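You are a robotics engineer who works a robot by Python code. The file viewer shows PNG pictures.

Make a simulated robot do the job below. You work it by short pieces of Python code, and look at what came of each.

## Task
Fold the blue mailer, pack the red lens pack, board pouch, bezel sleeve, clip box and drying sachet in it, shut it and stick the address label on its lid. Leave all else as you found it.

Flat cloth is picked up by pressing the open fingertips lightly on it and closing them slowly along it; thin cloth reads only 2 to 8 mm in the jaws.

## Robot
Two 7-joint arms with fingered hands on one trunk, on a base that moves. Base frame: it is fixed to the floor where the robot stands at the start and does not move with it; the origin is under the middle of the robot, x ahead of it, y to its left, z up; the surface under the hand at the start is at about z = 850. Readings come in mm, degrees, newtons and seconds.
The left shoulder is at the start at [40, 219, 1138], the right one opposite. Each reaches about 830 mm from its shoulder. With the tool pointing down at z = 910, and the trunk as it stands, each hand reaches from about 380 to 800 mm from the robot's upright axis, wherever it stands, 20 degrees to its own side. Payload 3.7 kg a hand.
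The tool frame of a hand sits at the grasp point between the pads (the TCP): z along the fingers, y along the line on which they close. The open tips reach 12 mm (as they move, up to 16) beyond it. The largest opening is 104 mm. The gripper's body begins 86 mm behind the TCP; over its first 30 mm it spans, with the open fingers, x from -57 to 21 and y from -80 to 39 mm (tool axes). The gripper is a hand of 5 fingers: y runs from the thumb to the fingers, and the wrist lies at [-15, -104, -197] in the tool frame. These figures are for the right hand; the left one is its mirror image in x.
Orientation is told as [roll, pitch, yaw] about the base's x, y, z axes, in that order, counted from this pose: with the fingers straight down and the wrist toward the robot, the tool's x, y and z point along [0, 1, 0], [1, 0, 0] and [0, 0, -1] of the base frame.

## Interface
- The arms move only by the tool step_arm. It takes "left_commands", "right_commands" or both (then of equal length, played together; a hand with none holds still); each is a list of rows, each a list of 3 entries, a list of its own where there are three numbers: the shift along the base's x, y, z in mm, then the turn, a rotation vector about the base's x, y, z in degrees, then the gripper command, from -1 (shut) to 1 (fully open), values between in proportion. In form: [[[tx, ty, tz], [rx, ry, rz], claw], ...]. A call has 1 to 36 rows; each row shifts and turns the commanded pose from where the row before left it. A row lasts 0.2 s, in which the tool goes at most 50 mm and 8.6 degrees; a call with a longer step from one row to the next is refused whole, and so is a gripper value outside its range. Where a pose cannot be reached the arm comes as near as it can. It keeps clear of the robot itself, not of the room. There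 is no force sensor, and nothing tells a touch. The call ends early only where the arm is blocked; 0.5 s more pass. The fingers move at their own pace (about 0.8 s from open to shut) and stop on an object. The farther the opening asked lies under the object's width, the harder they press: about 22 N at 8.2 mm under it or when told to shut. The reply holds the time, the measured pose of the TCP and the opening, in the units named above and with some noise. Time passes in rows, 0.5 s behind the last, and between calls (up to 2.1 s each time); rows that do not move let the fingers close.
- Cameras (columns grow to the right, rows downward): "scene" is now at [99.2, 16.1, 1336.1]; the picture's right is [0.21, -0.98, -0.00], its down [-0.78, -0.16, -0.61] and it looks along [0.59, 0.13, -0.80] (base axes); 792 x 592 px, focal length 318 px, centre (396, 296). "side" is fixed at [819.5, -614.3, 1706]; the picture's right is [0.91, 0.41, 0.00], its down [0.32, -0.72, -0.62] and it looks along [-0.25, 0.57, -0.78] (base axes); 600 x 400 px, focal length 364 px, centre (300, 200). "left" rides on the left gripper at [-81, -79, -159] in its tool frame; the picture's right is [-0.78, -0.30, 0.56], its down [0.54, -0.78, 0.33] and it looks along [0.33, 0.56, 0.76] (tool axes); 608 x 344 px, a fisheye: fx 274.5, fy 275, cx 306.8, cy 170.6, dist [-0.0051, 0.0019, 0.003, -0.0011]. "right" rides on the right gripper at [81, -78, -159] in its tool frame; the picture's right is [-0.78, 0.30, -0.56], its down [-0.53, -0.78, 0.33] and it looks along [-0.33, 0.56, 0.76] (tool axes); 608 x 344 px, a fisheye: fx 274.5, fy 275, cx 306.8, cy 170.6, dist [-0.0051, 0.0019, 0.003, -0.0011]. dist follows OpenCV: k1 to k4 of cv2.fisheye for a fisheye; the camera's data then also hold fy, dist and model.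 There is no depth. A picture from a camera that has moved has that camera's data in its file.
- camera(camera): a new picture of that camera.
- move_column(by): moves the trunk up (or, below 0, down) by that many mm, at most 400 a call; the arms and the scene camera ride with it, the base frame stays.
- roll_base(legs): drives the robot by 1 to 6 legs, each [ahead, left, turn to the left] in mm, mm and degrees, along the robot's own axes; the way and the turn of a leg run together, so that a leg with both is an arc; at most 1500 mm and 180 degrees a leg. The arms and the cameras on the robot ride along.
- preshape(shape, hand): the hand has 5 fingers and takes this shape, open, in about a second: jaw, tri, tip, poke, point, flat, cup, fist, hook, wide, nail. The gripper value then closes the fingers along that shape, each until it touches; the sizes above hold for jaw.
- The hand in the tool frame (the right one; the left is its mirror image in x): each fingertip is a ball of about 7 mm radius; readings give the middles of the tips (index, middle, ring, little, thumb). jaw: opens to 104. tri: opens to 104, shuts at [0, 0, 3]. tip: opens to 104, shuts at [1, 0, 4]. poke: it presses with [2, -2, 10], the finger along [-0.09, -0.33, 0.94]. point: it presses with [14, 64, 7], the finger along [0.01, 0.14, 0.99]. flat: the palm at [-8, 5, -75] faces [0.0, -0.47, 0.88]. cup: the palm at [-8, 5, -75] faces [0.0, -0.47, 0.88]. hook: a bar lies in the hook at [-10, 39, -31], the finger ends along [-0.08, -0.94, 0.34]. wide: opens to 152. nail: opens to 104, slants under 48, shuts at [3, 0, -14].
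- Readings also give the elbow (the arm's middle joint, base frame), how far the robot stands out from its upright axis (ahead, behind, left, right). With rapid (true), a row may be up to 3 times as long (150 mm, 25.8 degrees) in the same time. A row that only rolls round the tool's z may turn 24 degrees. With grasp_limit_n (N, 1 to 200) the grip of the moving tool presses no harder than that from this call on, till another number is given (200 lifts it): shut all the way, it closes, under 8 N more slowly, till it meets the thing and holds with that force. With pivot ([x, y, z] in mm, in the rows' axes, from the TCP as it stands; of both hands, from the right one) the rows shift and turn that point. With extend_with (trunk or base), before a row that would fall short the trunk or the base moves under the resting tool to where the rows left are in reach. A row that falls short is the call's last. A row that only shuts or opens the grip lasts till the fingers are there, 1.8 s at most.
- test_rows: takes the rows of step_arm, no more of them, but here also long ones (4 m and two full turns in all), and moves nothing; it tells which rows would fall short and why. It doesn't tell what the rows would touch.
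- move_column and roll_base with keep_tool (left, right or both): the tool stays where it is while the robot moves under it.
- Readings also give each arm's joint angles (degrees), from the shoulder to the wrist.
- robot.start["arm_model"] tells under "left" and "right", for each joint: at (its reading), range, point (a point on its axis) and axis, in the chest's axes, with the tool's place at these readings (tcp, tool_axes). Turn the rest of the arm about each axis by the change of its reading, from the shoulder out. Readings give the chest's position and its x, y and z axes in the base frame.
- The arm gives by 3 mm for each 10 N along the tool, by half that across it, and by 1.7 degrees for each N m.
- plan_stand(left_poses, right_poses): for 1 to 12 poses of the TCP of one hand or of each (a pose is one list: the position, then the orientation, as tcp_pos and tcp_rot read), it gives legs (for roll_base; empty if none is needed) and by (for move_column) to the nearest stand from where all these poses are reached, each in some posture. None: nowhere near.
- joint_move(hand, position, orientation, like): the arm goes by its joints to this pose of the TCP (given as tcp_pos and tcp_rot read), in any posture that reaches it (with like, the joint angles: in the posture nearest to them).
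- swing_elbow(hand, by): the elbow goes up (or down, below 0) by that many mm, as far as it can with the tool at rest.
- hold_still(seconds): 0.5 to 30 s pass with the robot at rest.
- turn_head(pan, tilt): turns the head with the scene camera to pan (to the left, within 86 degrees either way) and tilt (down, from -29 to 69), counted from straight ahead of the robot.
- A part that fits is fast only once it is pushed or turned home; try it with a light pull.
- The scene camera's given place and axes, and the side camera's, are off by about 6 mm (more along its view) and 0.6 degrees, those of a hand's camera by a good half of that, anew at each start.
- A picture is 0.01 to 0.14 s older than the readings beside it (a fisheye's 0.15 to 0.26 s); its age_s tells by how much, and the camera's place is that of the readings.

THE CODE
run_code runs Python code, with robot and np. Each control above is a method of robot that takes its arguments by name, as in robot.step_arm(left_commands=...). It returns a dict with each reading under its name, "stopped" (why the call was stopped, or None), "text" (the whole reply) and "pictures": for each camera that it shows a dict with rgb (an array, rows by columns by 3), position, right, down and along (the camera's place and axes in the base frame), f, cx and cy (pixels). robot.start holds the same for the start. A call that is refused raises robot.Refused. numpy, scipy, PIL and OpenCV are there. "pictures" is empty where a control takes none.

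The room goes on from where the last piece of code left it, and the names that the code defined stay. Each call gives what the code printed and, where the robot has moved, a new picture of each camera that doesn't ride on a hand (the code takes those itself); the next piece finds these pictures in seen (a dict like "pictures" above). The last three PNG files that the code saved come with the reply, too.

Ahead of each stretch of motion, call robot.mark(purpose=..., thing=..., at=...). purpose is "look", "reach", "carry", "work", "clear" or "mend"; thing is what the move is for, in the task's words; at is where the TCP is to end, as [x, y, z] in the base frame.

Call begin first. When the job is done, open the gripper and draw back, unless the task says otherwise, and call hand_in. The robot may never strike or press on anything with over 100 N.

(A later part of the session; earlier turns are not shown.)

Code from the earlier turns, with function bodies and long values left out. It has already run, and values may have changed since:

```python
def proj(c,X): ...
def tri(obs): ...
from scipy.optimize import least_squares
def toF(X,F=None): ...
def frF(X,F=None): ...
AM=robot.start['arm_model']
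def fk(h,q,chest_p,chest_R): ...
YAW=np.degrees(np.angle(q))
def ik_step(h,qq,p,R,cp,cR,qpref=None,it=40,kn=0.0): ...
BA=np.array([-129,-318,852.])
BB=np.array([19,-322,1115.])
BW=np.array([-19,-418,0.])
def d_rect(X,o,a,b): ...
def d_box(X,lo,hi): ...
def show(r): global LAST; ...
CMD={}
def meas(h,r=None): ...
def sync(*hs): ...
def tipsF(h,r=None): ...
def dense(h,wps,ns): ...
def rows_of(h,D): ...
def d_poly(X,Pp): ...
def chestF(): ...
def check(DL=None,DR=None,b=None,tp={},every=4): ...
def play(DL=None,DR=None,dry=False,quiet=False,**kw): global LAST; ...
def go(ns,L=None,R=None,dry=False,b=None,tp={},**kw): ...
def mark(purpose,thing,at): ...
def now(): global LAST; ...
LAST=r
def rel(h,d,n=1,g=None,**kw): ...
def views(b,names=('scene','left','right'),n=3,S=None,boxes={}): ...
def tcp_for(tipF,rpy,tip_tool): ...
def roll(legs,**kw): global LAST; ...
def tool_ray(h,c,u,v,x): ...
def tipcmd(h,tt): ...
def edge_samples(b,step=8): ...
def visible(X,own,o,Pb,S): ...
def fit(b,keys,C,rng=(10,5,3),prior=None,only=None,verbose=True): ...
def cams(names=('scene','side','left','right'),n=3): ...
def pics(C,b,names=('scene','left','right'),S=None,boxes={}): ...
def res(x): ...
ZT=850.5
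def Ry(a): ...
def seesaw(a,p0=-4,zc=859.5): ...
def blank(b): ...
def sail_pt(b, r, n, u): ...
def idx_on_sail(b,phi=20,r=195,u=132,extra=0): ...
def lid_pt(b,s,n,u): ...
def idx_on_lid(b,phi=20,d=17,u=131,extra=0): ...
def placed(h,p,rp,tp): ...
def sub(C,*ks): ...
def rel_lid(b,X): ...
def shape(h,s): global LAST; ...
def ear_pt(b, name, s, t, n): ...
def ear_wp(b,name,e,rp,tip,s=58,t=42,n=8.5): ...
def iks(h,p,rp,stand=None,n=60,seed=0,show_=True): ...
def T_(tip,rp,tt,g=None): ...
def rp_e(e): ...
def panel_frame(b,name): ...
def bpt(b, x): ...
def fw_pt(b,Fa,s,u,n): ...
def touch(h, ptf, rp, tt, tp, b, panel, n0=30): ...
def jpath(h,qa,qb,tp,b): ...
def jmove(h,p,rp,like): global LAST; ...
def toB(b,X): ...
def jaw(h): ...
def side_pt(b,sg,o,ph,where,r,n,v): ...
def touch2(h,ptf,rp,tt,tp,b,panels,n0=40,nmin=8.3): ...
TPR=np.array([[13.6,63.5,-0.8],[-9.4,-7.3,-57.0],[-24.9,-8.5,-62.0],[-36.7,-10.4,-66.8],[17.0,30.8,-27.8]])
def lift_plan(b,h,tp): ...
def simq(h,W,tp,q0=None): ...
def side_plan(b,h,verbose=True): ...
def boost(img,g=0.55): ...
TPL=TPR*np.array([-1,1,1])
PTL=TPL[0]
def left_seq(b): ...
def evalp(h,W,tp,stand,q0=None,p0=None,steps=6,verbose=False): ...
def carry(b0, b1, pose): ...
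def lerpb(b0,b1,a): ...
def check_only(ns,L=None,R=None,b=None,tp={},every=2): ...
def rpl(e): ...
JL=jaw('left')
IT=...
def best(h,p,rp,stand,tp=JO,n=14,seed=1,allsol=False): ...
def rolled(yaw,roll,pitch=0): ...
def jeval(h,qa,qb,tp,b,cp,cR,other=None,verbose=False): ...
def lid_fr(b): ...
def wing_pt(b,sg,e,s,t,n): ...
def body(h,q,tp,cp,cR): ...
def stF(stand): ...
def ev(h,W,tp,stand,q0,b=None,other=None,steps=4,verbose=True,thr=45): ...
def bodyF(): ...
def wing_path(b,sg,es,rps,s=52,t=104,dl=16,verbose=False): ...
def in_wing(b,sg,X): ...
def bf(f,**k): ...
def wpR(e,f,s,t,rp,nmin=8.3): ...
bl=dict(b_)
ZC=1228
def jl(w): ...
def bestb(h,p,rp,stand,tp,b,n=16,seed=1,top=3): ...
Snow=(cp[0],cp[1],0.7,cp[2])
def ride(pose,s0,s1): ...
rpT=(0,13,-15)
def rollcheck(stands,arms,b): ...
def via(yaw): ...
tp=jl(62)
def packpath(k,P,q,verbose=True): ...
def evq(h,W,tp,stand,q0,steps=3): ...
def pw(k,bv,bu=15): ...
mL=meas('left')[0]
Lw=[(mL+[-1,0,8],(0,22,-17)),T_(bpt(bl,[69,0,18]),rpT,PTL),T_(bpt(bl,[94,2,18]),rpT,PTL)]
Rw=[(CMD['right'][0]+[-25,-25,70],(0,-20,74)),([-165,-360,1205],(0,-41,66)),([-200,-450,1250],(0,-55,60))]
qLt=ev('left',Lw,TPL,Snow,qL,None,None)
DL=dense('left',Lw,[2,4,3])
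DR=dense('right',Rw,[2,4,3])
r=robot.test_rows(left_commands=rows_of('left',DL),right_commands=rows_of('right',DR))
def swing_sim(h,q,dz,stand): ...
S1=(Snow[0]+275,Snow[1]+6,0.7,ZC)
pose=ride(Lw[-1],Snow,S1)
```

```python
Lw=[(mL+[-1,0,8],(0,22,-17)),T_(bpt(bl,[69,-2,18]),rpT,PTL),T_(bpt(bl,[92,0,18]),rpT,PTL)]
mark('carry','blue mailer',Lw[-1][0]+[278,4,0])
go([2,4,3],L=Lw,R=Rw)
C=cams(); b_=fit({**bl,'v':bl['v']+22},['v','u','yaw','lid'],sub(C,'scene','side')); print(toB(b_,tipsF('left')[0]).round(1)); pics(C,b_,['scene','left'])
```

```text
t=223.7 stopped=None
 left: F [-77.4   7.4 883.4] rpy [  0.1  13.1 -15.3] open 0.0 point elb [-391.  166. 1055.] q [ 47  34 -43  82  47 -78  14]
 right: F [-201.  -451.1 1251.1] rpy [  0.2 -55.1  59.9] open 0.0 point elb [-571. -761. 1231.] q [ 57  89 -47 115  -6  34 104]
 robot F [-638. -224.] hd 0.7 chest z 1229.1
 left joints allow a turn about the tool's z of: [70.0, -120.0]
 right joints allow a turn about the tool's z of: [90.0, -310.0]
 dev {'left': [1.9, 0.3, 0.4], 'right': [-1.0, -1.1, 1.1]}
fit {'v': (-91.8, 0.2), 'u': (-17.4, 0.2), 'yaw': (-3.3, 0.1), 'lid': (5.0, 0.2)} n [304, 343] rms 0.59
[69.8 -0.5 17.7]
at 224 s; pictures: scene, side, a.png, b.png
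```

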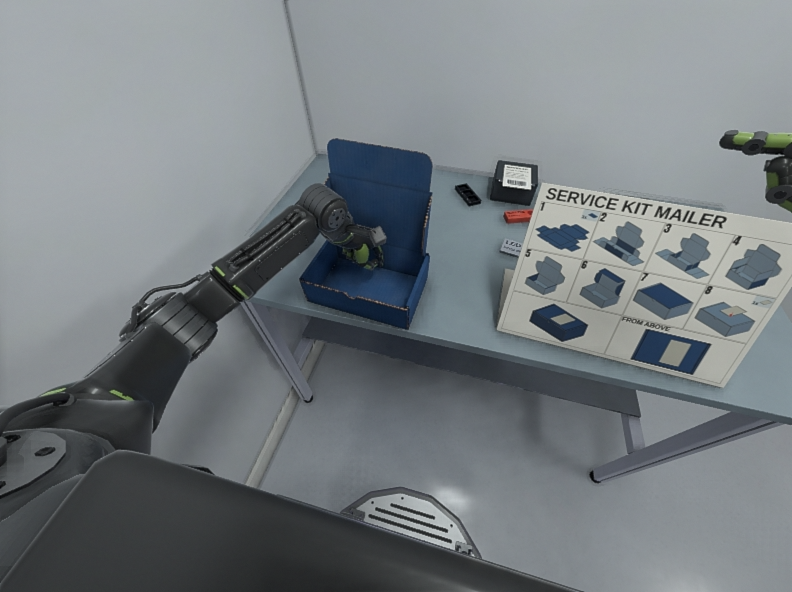

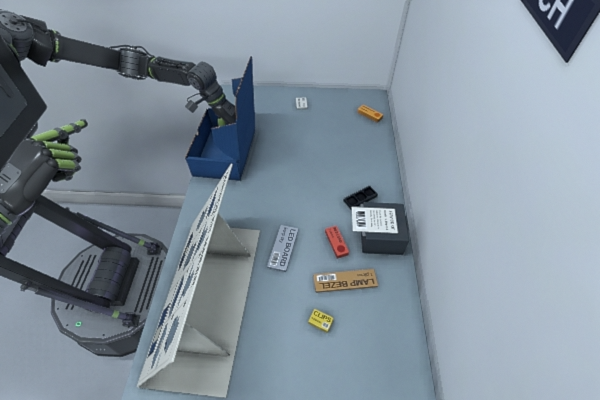

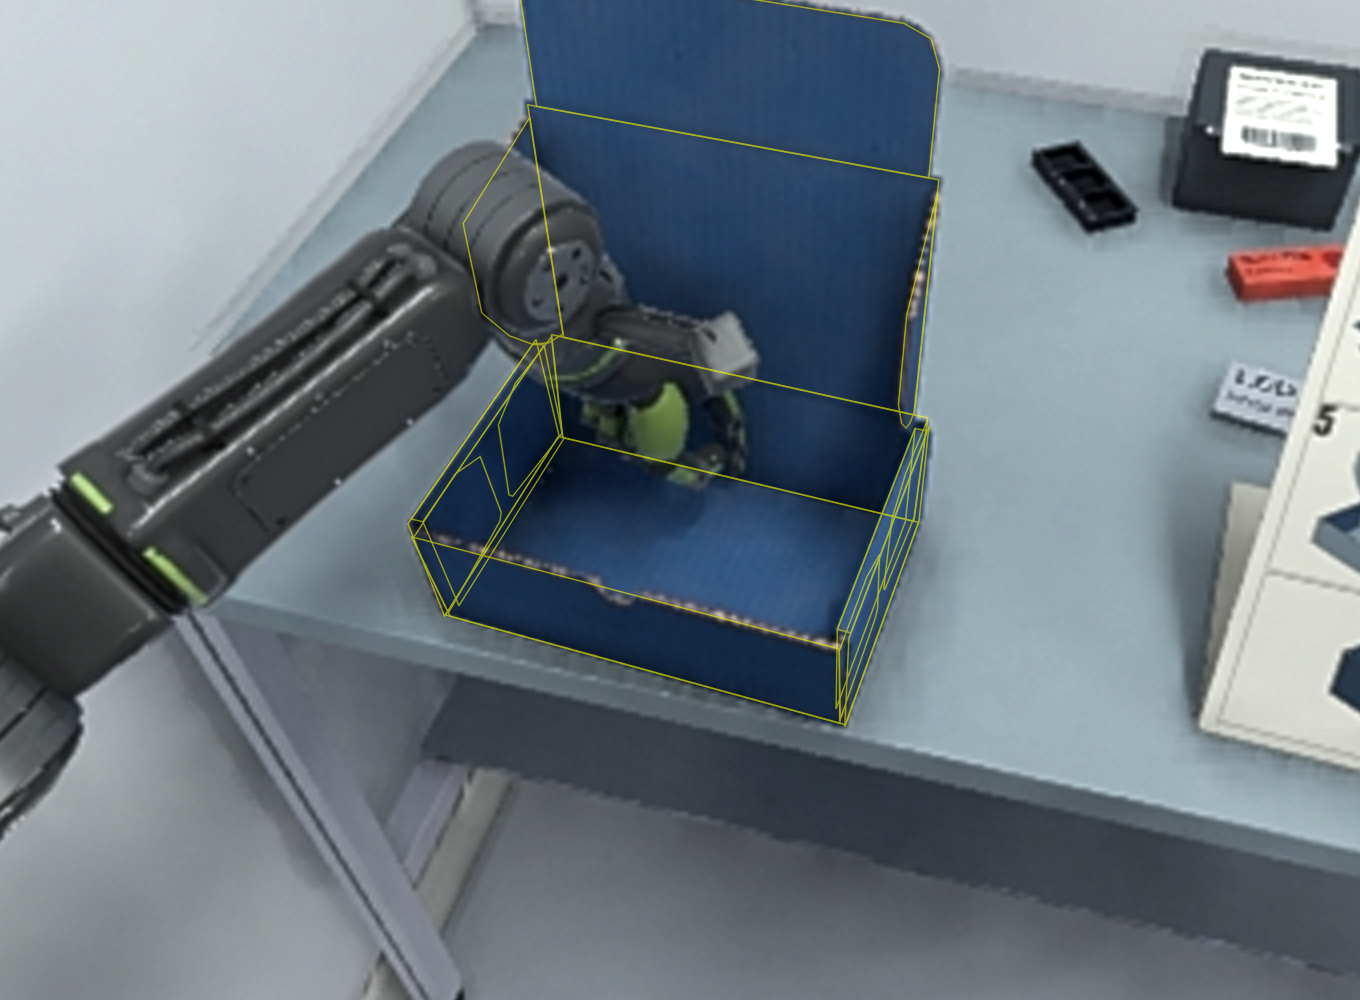

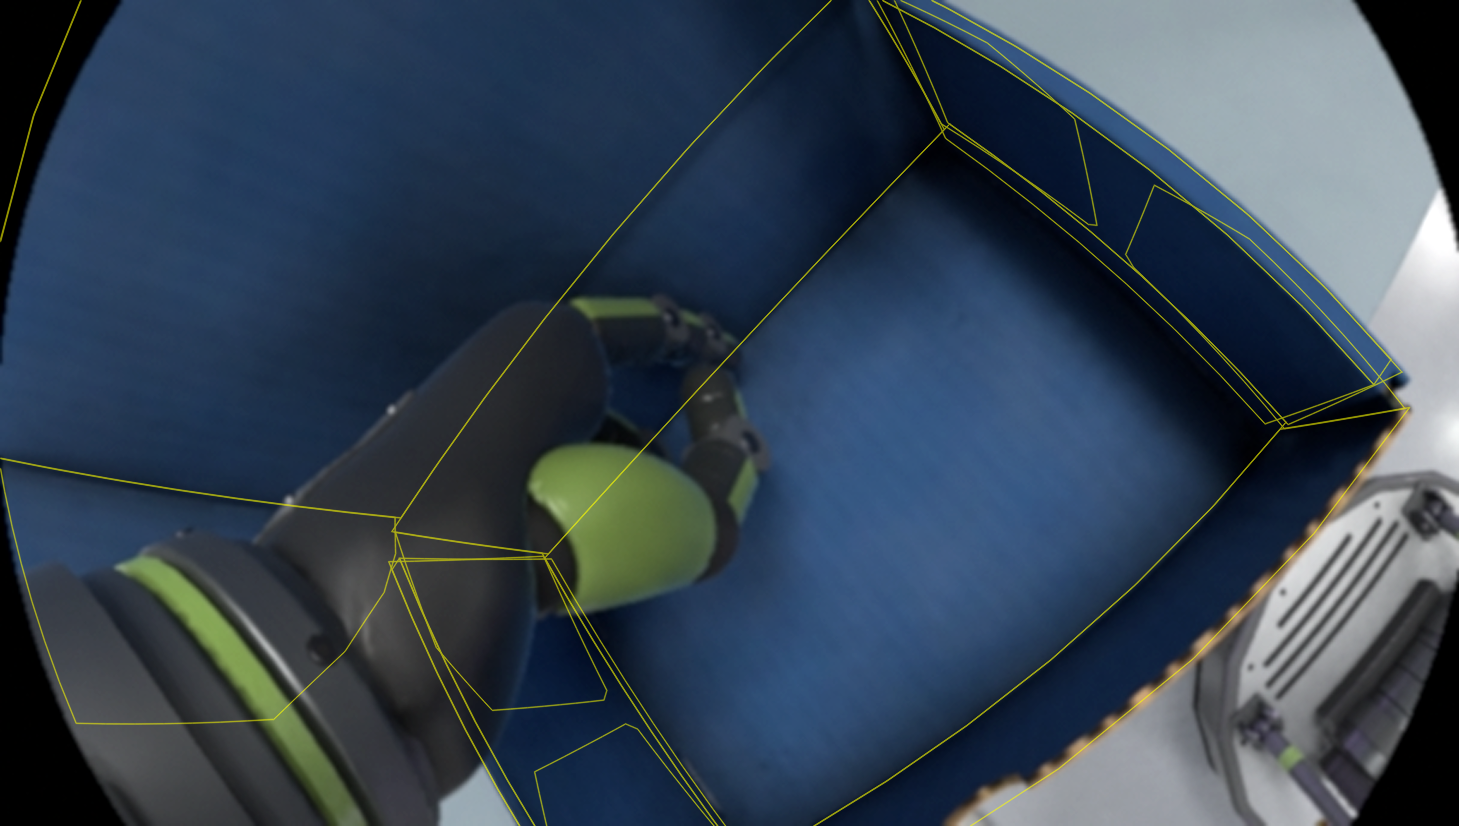

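```python
bl=dict(b_)
rollcheck([Snow,(Snow[0]+275,Snow[1]+9,0.7,ZC)],[('left',LAST['left_joint angles'],TPL),('right',LAST['right_joint angles'],TPR)],None)
p_before=meas('left')[0]
roll([[275,6,0]])
d=meas('left')[0]-p_before; print(d)
bl={**bl,'v':bl['v']+d[0],'u':bl['u']+d[1],'yaw':-1}
C=cams(); bl=fit(bl,['v','u','yaw','lid'],sub(C,'scene','side')); print(toB(bl,tipsF('left')[0]).round(1)); pics(C,bl,['scene','side'])
```

```text
{'ltable': 14} [(array([192.,  20., 885.]), array([  0.,  13., -15.])), (array([  71., -438., 1252.]), array([ -0., -55.,  61.]))]
t=234.6 stopped=None
 left: F [197.3  15.1 883.4] rpy [ -0.   13.1 -15.3] open 95.8 point elb [-114.  175. 1054.] q [ 47  34 -43  82  47 -78  14]
 right: F [  75.4 -442.7 1250.6] rpy [  0.3 -55.1  59.9] open 0.0 point elb [-295. -753. 1231.] q [ 57  89 -47 115  -6  34 104]
 robot F [-359. -217.] hd 0.4 chest z 1227.9
[274.67850922   7.76701813   0.        ]
fit {'v': (185.2, 0.3), 'u': (-16.2, 0.3), 'yaw': (0.0, 0.1), 'lid': (5.3, 0.2)} n [355, 333] rms 0.92
[66.6  1.6 17.1]
at 235 s; pictures: scene, side, a.png, b.png
```

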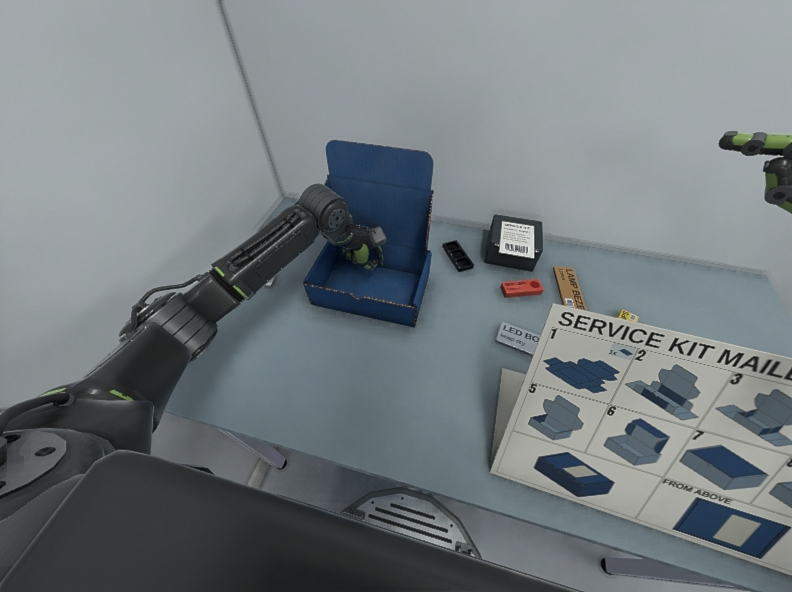

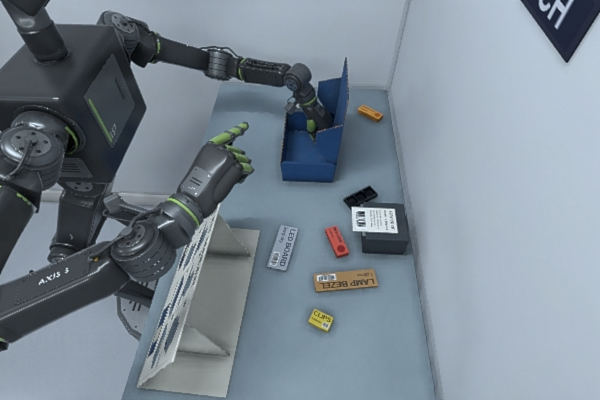

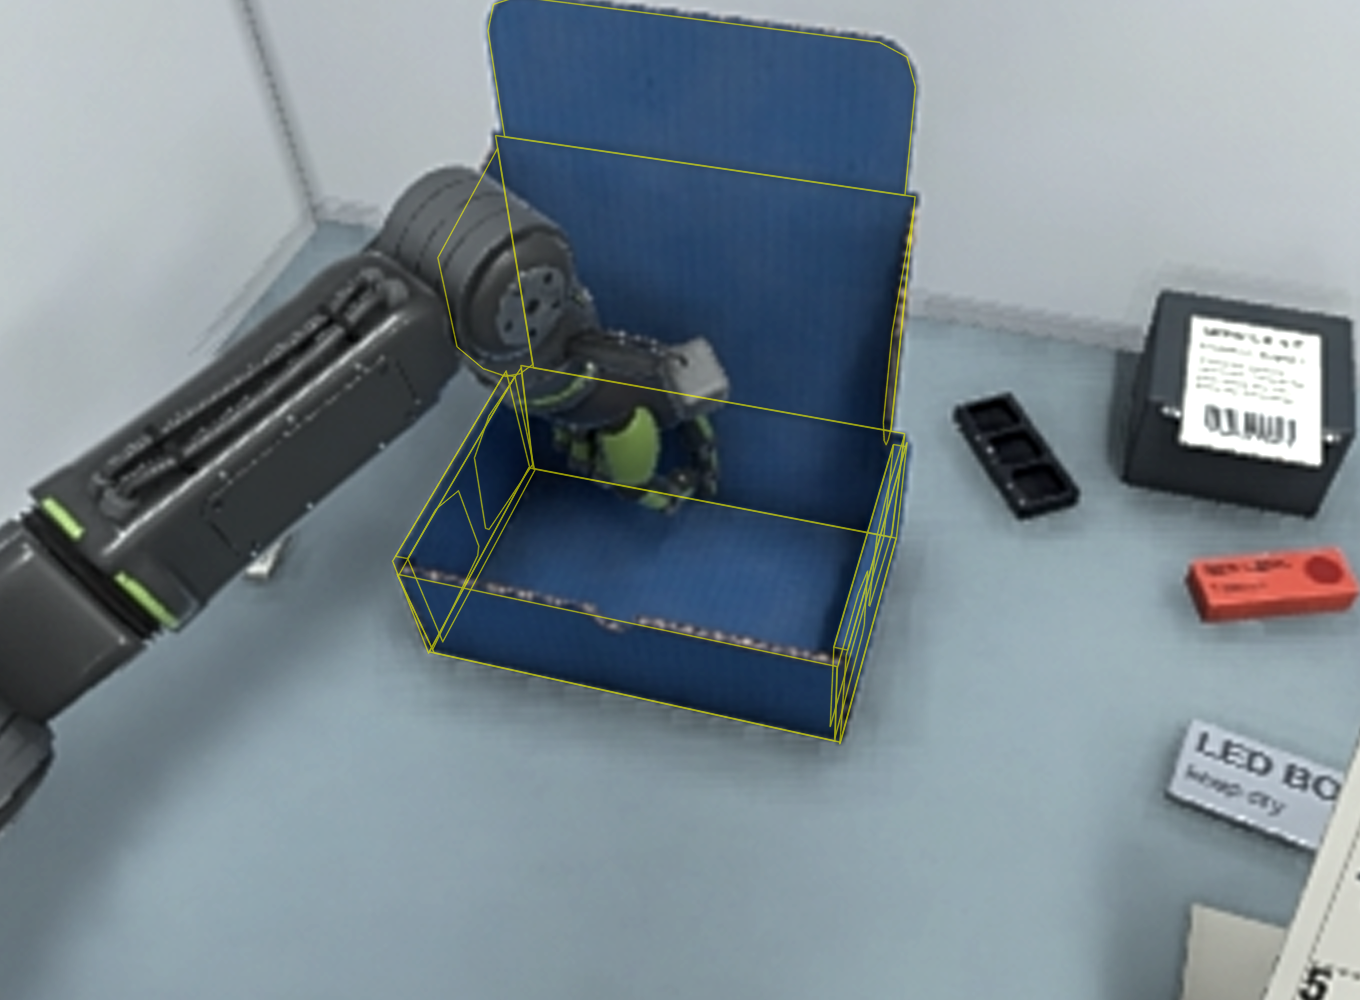

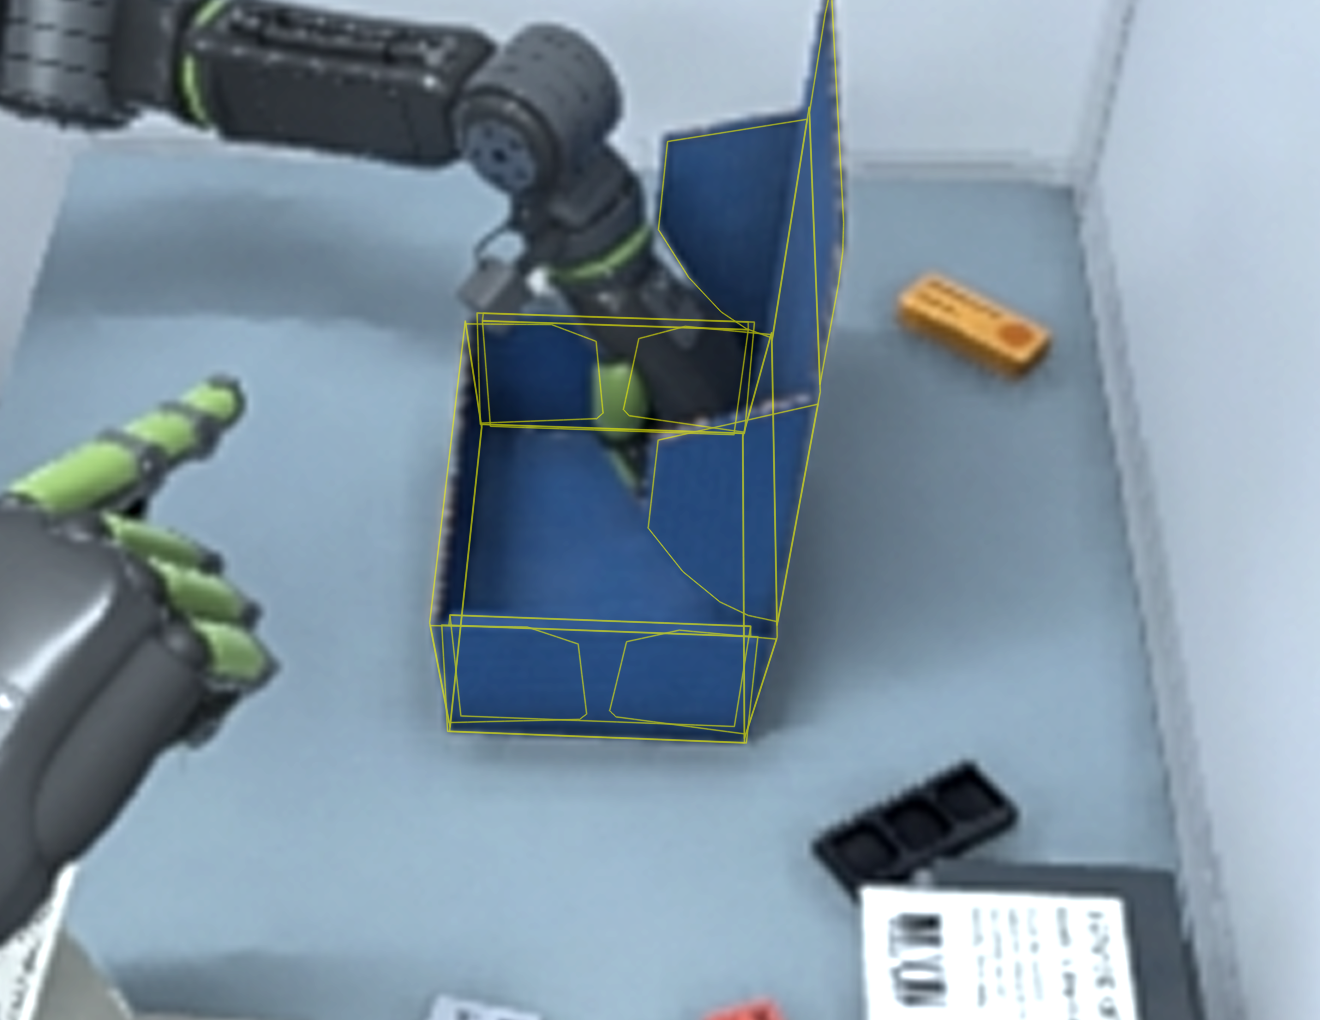

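```python
Cv2=cams(n=6)
from PIL import Image, ImageDraw
def item_box(it):
    a=np.radians(it['yaw']); ew=np.array([np.cos(a),np.sin(a),0]); el=np.array([-np.sin(a),np.cos(a),0]); c=np.array([it['v'],it['u'],it.get('z',ZT)])
    bot=np.array([c+ew*it['W']/2*i+el*it['L']/2*j for i,j in((-1,-1),(1,-1),(1,1),(-1,1))]); return bot,bot+[0,0,it['H']]
def draw_items(c,its,box,s,name,gamma=1.0,lines=True):
    im=Image.fromarray(c['rgb']).crop(box).resize((int((box[2]-box[0])*s),int((box[3]-box[1])*s)),Image.BICUBIC); d=ImageDraw.Draw(im)
    for it in its if lines else []:
        bot,top=item_box(it); f=lambda X:[tuple((p-box[:2])*s) for p in proj(c,frF(X))]
        B_,T_2=f(bot),f(top)
        d.line(T_2+[T_2[0]],fill=(255,0,255)); d.line(B_+[B_[0]],fill=(0,255,0))
        for a,b in zip(B_,T_2): d.line([a,b],fill=(0,255,0))
    im.save(name); return im
draw_items(Cv2['scene'],IT.values(),(470,205,650,365),8,'a.png'); draw_items(Cv2['side'],IT.values(),(255,190,415,345),8,'b.png')
```

```text
at 235 s; pictures: a.png, b.png
```

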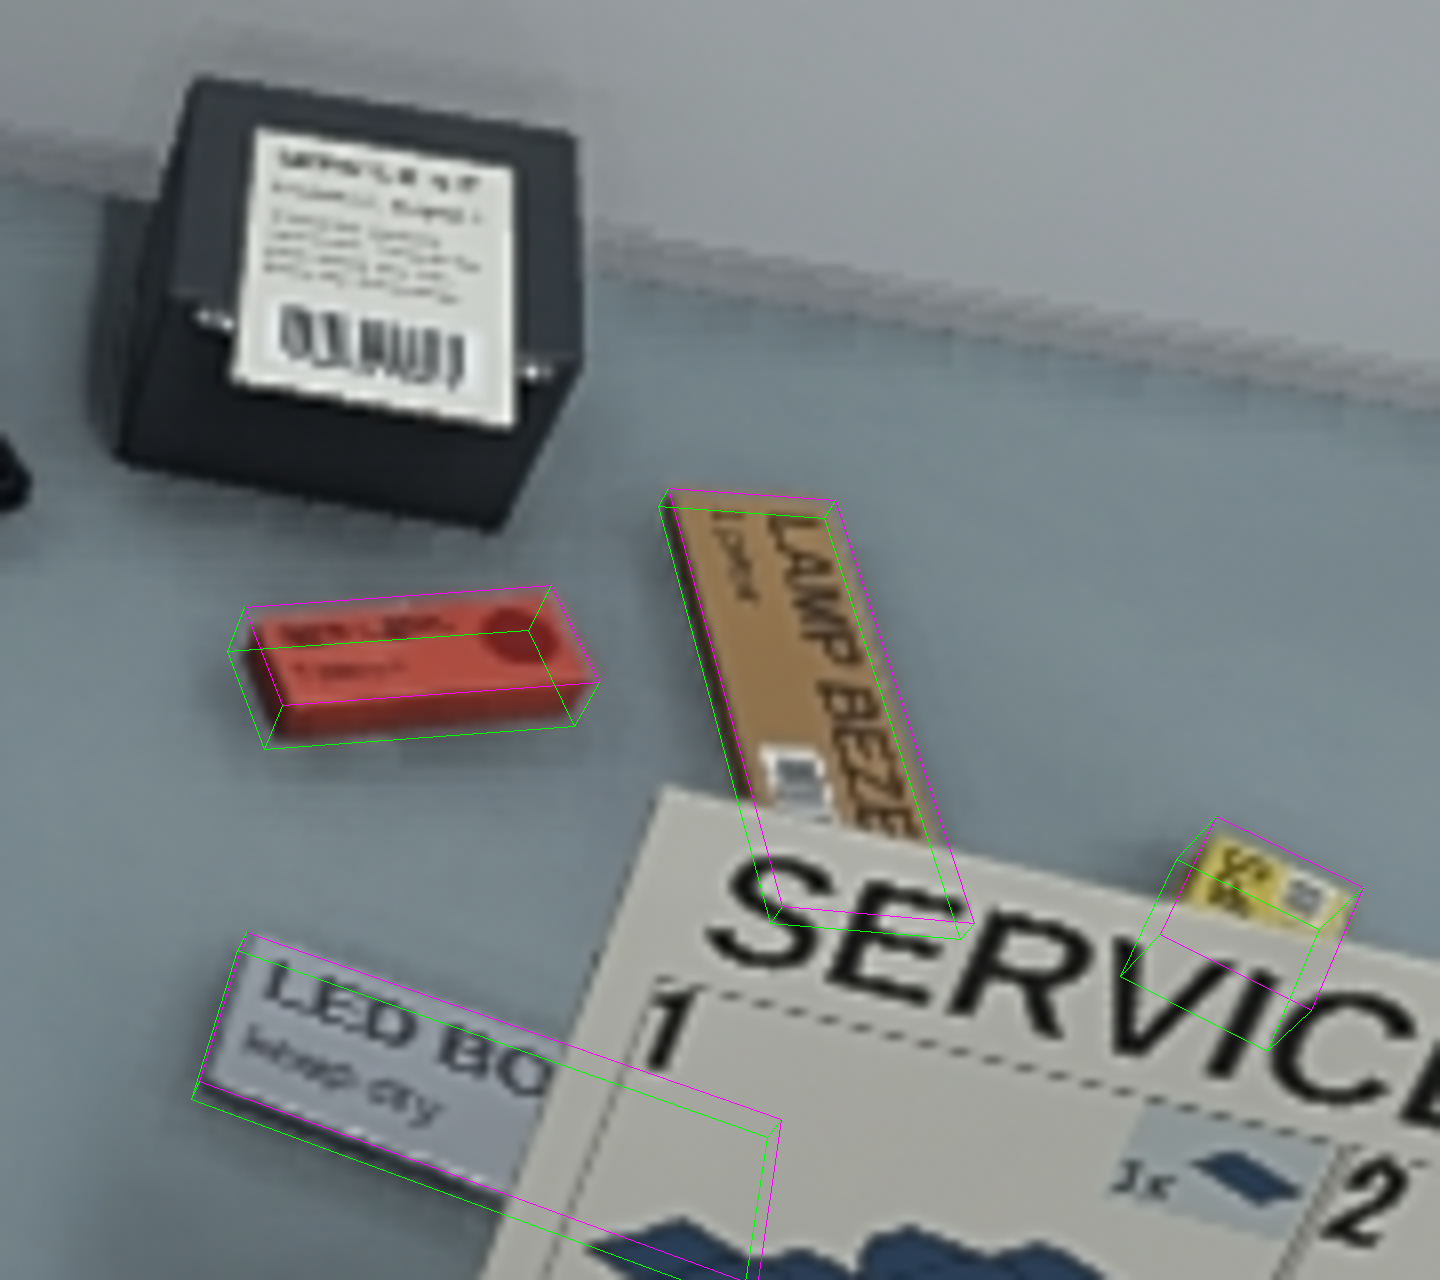

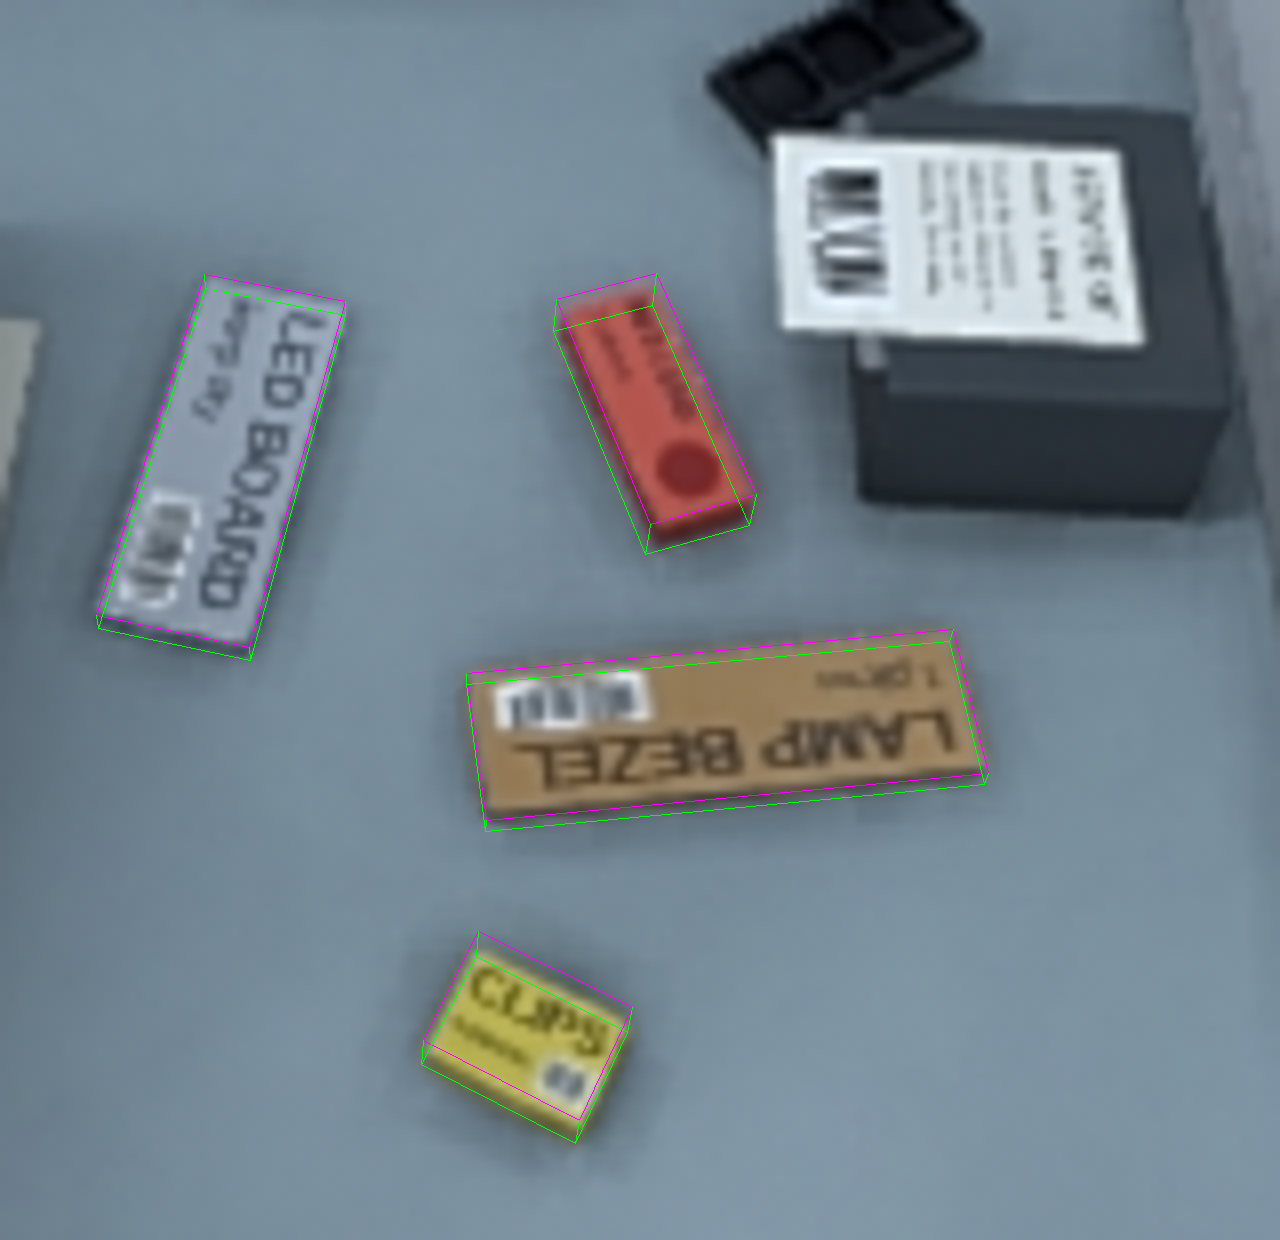

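```python
cs,cd=Cv2['scene'],Cv2['side']
sc=lambda x,y:np.array([470+x/8,205+y/8]); sd=lambda x,y:np.array([255+x/8,190+y/8])
OBS={'lens':[(cs,sc(255,620),'t'),(cs,sc(548,598),'t'),(cs,sc(590,680),'t'),(cs,sc(290,705),'t'),(cs,sc(278,740),'b'),(cs,sc(572,716),'b'),(cd,sd(563,303),'t'),(cd,sd(652,283),'t'),(cd,sd(748,498),'t'),(cd,sd(655,525),'t'),(cd,sd(652,546),'b'),(cd,sd(745,520),'b')],
'bezel':[(cs,sc(675,492),'t'),(cs,sc(830,503),'t'),(cs,sc(660,512),'b'),(cd,sd(470,675),'t'),(cd,sd(950,632),'t'),(cd,sd(985,765),'t'),(cd,sd(488,812),'t'),(cd,sd(487,826),'b'),(cd,sd(983,779),'b')],
'pouch':[(cs,sc(247,938),'t'),(cs,sc(205,1078),'t'),(cs,sc(197,1094),'b'),(cd,sd(208,280),'t'),(cd,sd(343,306),'t'),(cd,sd(250,642),'t'),(cd,sd(104,613),'t'),(cd,sd(104,628),'b'),(cd,sd(250,657),'b')],
'clips':[(cs,sc(1215,835),'t'),(cs,sc(1355,900),'t'),(cd,sd(480,948),'t'),(cd,sd(627,1020),'t'),(cd,sd(580,1120),'t'),(cd,sd(428,1045),'t'),(cd,sd(428,1064),'b'),(cd,sd(578,1138),'b')]}
KEYS=['v','u','yaw','L','W','H']
def fit_item(it,obs,keys=KEYS):
    def rs(x):
        bot,top=item_box({**it,**dict(zip(keys,x))}); out=[]
        for c,uv,k in obs:
            d=proj(c,frF(top if k=='t' else bot))-uv; out.append(d[np.linalg.norm(d,axis=1).argmin()])
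        return np.concatenate(out)
    s=least_squares(rs,[it[k] for k in keys]); return {**it,**{k:round(float(v),1) for k,v in zip(keys,s.x)}},round(float(np.sqrt(np.mean(s.fun**2))),2)
for k in OBS:
    IT[k],e=fit_item(IT[k],OBS[k]); print(k,IT[k],e)
for nm,a,b in (('lab BL',(258,130),(1118,152)),('lab BR',(512,170),(1143,343)),('lab FR',(514,426),(783,327)),('lab FL',(234,380),(772,136)),('disp tBL',(200,77),(1187,116)),('disp tBR',(577,135),(1228,408)),('disp tFR',(582,360),(890,392)),('disp bFR',(497,533),(860,497))):
    X,e=tri([(cs,*sc(*a)),(cd,*sd(*b))]); print(nm,toF(X).round(1),e)
print(BA,BB,BW,((proj(cs,frF(BB))-[470,205])*8).round())
```

```text
lens {'v': 272.3, 'u': -354.9, 'yaw': 20.6, 'L': 88.1, 'W': 32.3, 'H': 17.9} 0.32
bezel {'v': 293.7, 'u': -466.5, 'yaw': 98.6, 'L': 156.0, 'W': 46.9, 'H': 8.6} 0.2
pouch {'v': 129.7, 'u': -376.9, 'yaw': -9.9, 'L': 134.5, 'W': 48.4, 'H': 8.1} 0.15
clips {'v': 233.1, 'u': -572.0, 'yaw': 65.4, 'L': 47.9, 'W': 33.7, 'H': 15.5} 0.28
lab BL [ 423.1 -286.   926.1] [[-0.1, -0.1], [-0.1, 0.1]]
lab BR [ 422.7 -362.1  926.2] [[-0.1, -0.1], [-0.1, 0.1]]
lab FR [ 308.3 -362.1  926.3] [[-0.1, -0.2], [-0.1, 0.2]]
lab FL [ 307.6 -285.6  926.2] [[-0.1, -0.2], [-0.1, 0.2]]
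disp tBL [ 449.1 -267.2  923.3] [[-0.0, -0.1], [-0.0, 0.0]]
disp tBR [ 447.8 -382.8  923.7] [[0.1, 0.1], [0.1, -0.1]]
disp tFR [ 342.2 -382.3  924. ] [[0.1, 0.2], [0.2, -0.2]]
disp bFR [ 341.5 -380.5  853.5] [[-0.1, -0.3], [-0.2, 0.2]]
[-129. -318.  852.] [  19. -322. 1115.] [ -19. -418.    0.] [657. 779.]
at 235 s; pictures: none, as the robot has not moved
```

```python
LAB={'v0':308.,'v1':423.,'uL':-285.8,'uR':-362.1,'z':926.2}
def arc_to(v,u,hd):
    x=LAST['robot x, y, heading']; p=toF([x[0],x[1],0])[:2]; h0=x[2]-YAW; th=hd-h0
    a=np.radians(h0+th/2); d=np.array([v,u])-p; k=np.sinc(np.radians(th/2)/np.pi)
    return [float(round((d[0]*np.cos(a)+d[1]*np.sin(a))/k,1)),float(round((-d[0]*np.sin(a)+d[1]*np.cos(a))/k,1)),float(round(th,1))]
mark('reach','bezel sleeve',[293.7,-466.5,862])
r=robot.swing_elbow(hand='left',by=130); show(r)
leg=arc_to(-355,-380,-26); print(leg)
```

```text
t=236.4 stopped=None
 left: F [197.   15.3 883.7] rpy [  0.1  13.  -15.3] open 95.8 point elb [ -85.  208. 1181.] q [ 80  44 -98  82  72 -53  30]
 right: F [  74.9 -442.6 1250.9] rpy [  0.2 -55.1  59.9] open 0.0 point elb [-295. -753. 1231.] q [ 57  89 -47 115  -6  34 104]
 robot F [-359. -217.] hd 0.4 chest z 1227.4
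[40.6, -159.0, -26.4]
at 236 s; pictures: scene, side
```

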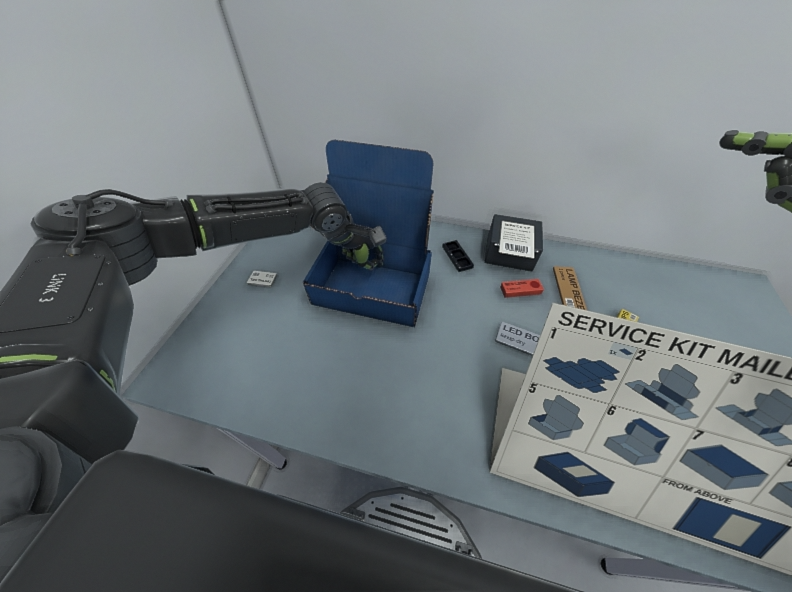

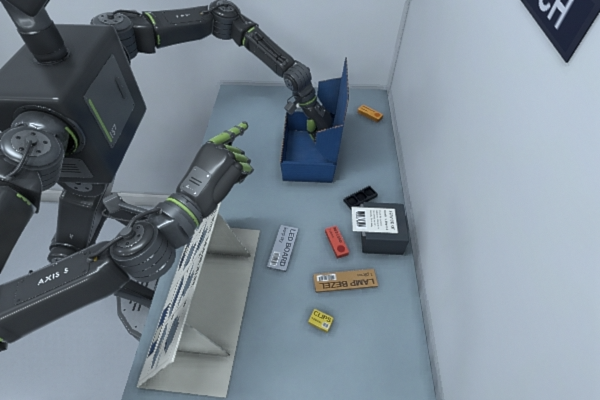

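```python
Cv3=cams(('scene','side'),n=6)
roll([leg],keep_tool='left')
r=robot.turn_head(pan=40,tilt=52); show(r)
C=cams(); bl=fit(bl,['v','u','yaw','lid'],sub(C,'scene','side')); print(toB(bl,tipsF('left')[0]).round(1),meas('left')[0]-CMD['left'][0])
```

```text
t=240.8 stopped=None
 left: F [195.8  18.6 883.3] rpy [  0.1  13.2 -15.2] open 95.8 point elb [-112.   98. 1235.] q [ 69  99 -97  90  93 -39   1]
 right: F [ -65.  -772.9 1251.3] rpy [  0.2 -55.   33.8] open 0.0 point elb [-530. -887. 1229.] q [ 57  89 -47 115  -7  34 105]
 robot F [-353. -377.] hd -26.0 chest z 1226.2
t=242.1 stopped=None
 left: F [195.9  18.1 883.5] rpy [  0.1  13.2 -15.2] open 95.8 point elb [-112.   98. 1235.] q [ 69  99 -97  90  93 -39   1]
 right: F [ -65.  -773.3 1251.3] rpy [  0.2 -55.   33.8] open 0.0 point elb [-529. -888. 1227.] q [ 57  89 -47 115  -7  34 105]
 robot F [-353. -377.] hd -26.0 chest z 1226.2
fit {'v': (185.1, 0.3), 'u': (-16.4, 0.3), 'yaw': (0.0, 0.2), 'lid': (5.4, 0.2)} n [283, 344] rms 0.71
[65.4  4.9 17.1] [-1.30757402  2.97829652  0.1       ]
at 242 s; pictures: scene, side
```

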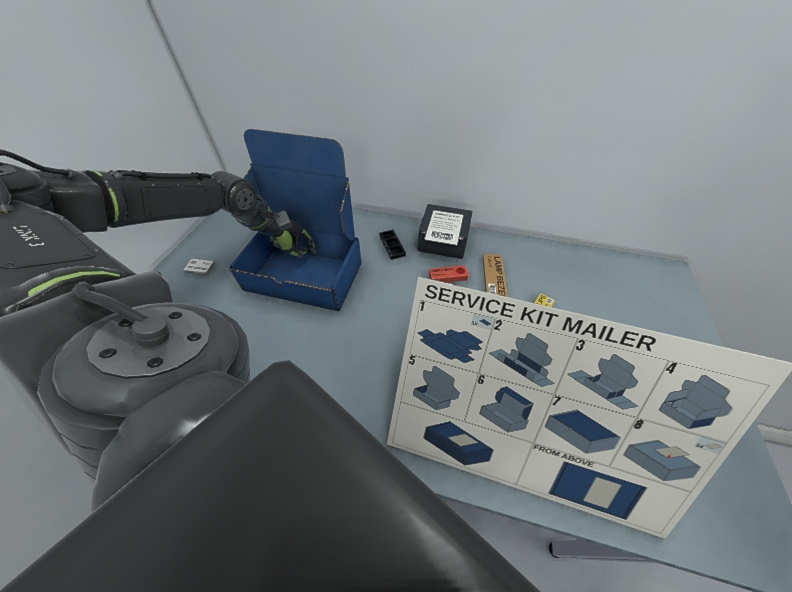

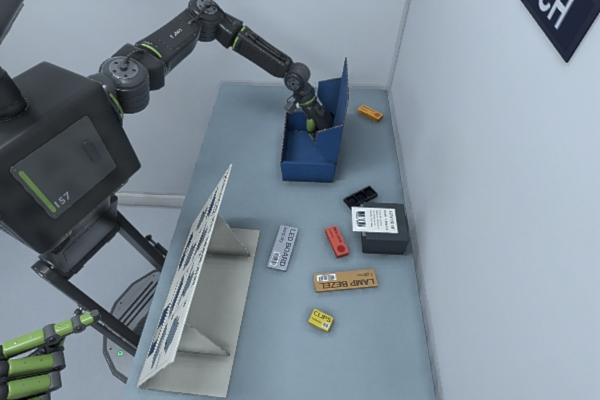

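```python
sync('left')
def room_clear(S):
    X=S[:,:3];r=S[:,3]
    return {'Lwall':(372-X[:,1]-r).min(),'Bwall':(488-X[:,0]-r).min(),'board':(d_rect(X,BA,BB-BA,BW)-r).min(),
            'table':(d_box(X,[-180,-1100,822],[480,360,ZT])-r).min(),'disp':(d_box(X,[338,-383,850],[449,-267,925])-r).min(),
            'label':(d_box(X,[308,-362,925.5],[423,-286,927])-r).min()}
def standnow():
    cp,cR=chestF(); return (cp[0],cp[1],np.degrees(np.arctan2(cR[1,0],cR[0,0])),cp[2])
P=standnow(); print(P)
gw=lambda w:(w-1)/52-1     # grip command for a gap w
it=IT['bezel']; rpB=(0,0,it['yaw']-180); pB=np.array([it['v'],it['u'],862.3])
W=[([172,8,925],(0,7,-16)),([138,-45,966],(0,0,-24)),([135,-150,968],(0,0,-38)),([215,-330,960],(0,0,-62)),(pB+[-6,12,62],rpB)]
ns=[2,2,3,5,4]
ev('left',W,TPL,P,LAST['left_joint angles'],bl,None,thr=30)
go(ns,L=W,dry=True,b=bl,tp={'left':TPL})
```

```text
(np.float64(-354.23550271684803), np.float64(-378.66505094978004), np.float64(-25.81072111455356), np.float64(1226.2))
  [172   8 925] [  0   7 -16] q [ 70 108 -94 102  89 -36   5] elb [-160  112 1253]  {'table': 25, 'base': (23, 'f0'), 'B': (11, 'f0'), 'lid': (16, 'f0'), 'wL': (28, 'palm')}
  [138 -45 966] [  0   0 -24] q [ 72 117 -92 118  85 -33   5] elb [-205  117 1265]  {}
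  [ 135 -150  968] [  0   0 -38] q [ 72 106 -89 125  78 -37  11] elb [-150  110 1249]  {'wR': (14, 'f3'), 'oR': (29, 'f0'), 'sR': (29, 'f0')}
  [ 215 -330  960] [  0   0 -62] q [ 75  70 -84 103  85 -46  -4] elb [  14    9 1195]  {'wR': (28, 'palm')}
  [ 288 -454  924] [  0   0 -81] q [ 74  38 -81  62 103 -54 -42] elb [  81 -144 1159]  {}
 check {'ltable': (35, 0)} {'left': [74, 38, -81, 62, 103, -54, -42], 'right': [57, 88, -47, 114, -8, 35, 105]}
 max step {'left_commands': (42, np.float64(5.3))}
 test: ['every row is in reach']
at 242 s; pictures: scene, side
```

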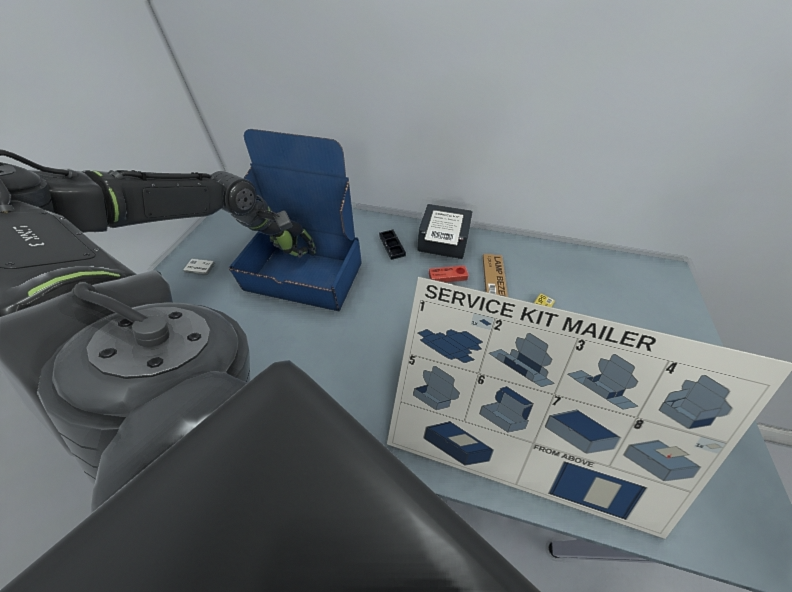

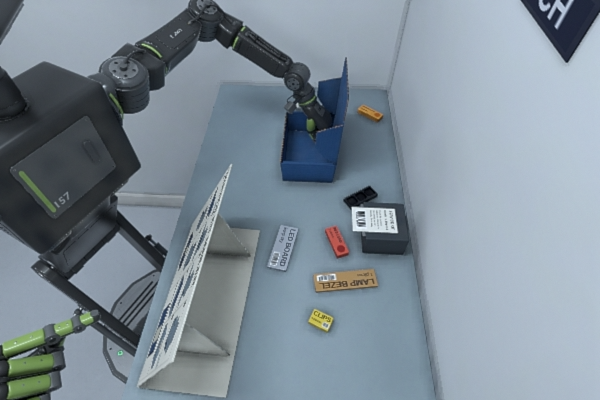

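```python
W[1]=([134,-45,966],(0,0,-24)); W[2]=([128,-150,968],(0,0,-38))
S,lab=placed('left',W[-1][0],rpB,JL(1)); print({k:round(v) for k,v in room_clear(S).items()})
mark('reach','bezel sleeve',pB)
go(ns,L=W); shape('left','jaw')
C=cams(); draw_items(C['left'],[IT[k] for k in('bezel','lens','clips','pouch')],(0,0,608,344),2.4,'a.png')
```

```text
{'Lwall': 671, 'Bwall': 141, 'board': 146, 'table': 62, 'disp': 53, 'label': 36}
t=246.0 stopped=None
 left: F [ 287.8 -456.6  923.8] rpy [  0.   -0.1 -81.4] open 95.8 point elb [  80. -143. 1157.] q [ 73  39 -80  63 102 -54 -41]
 right: F [ -65.3 -773.8 1249.7] rpy [  0.1 -55.   33.7] open 0.0 point elb [-531. -890. 1229.] q [ 57  89 -47 115  -7  34 104]
 robot F [-353. -377.] hd -26.0 chest z 1226.8
 left joints allow a turn about the tool's z of: [30.0, -160.0]
 dev {'left': [0.1, -2.1, -0.5], 'right': [-0.3, -0.8, -1.6]}
left jaw [[-6.3, 59.7, 2.5], [11.0, 54.9, 5.4], [27.0, 51.0, 1.9], [42.5, 44.4, -12.9], [-0.2, -56.1, 2.5]] None
at 249 s; pictures: scene, side, a.png
```

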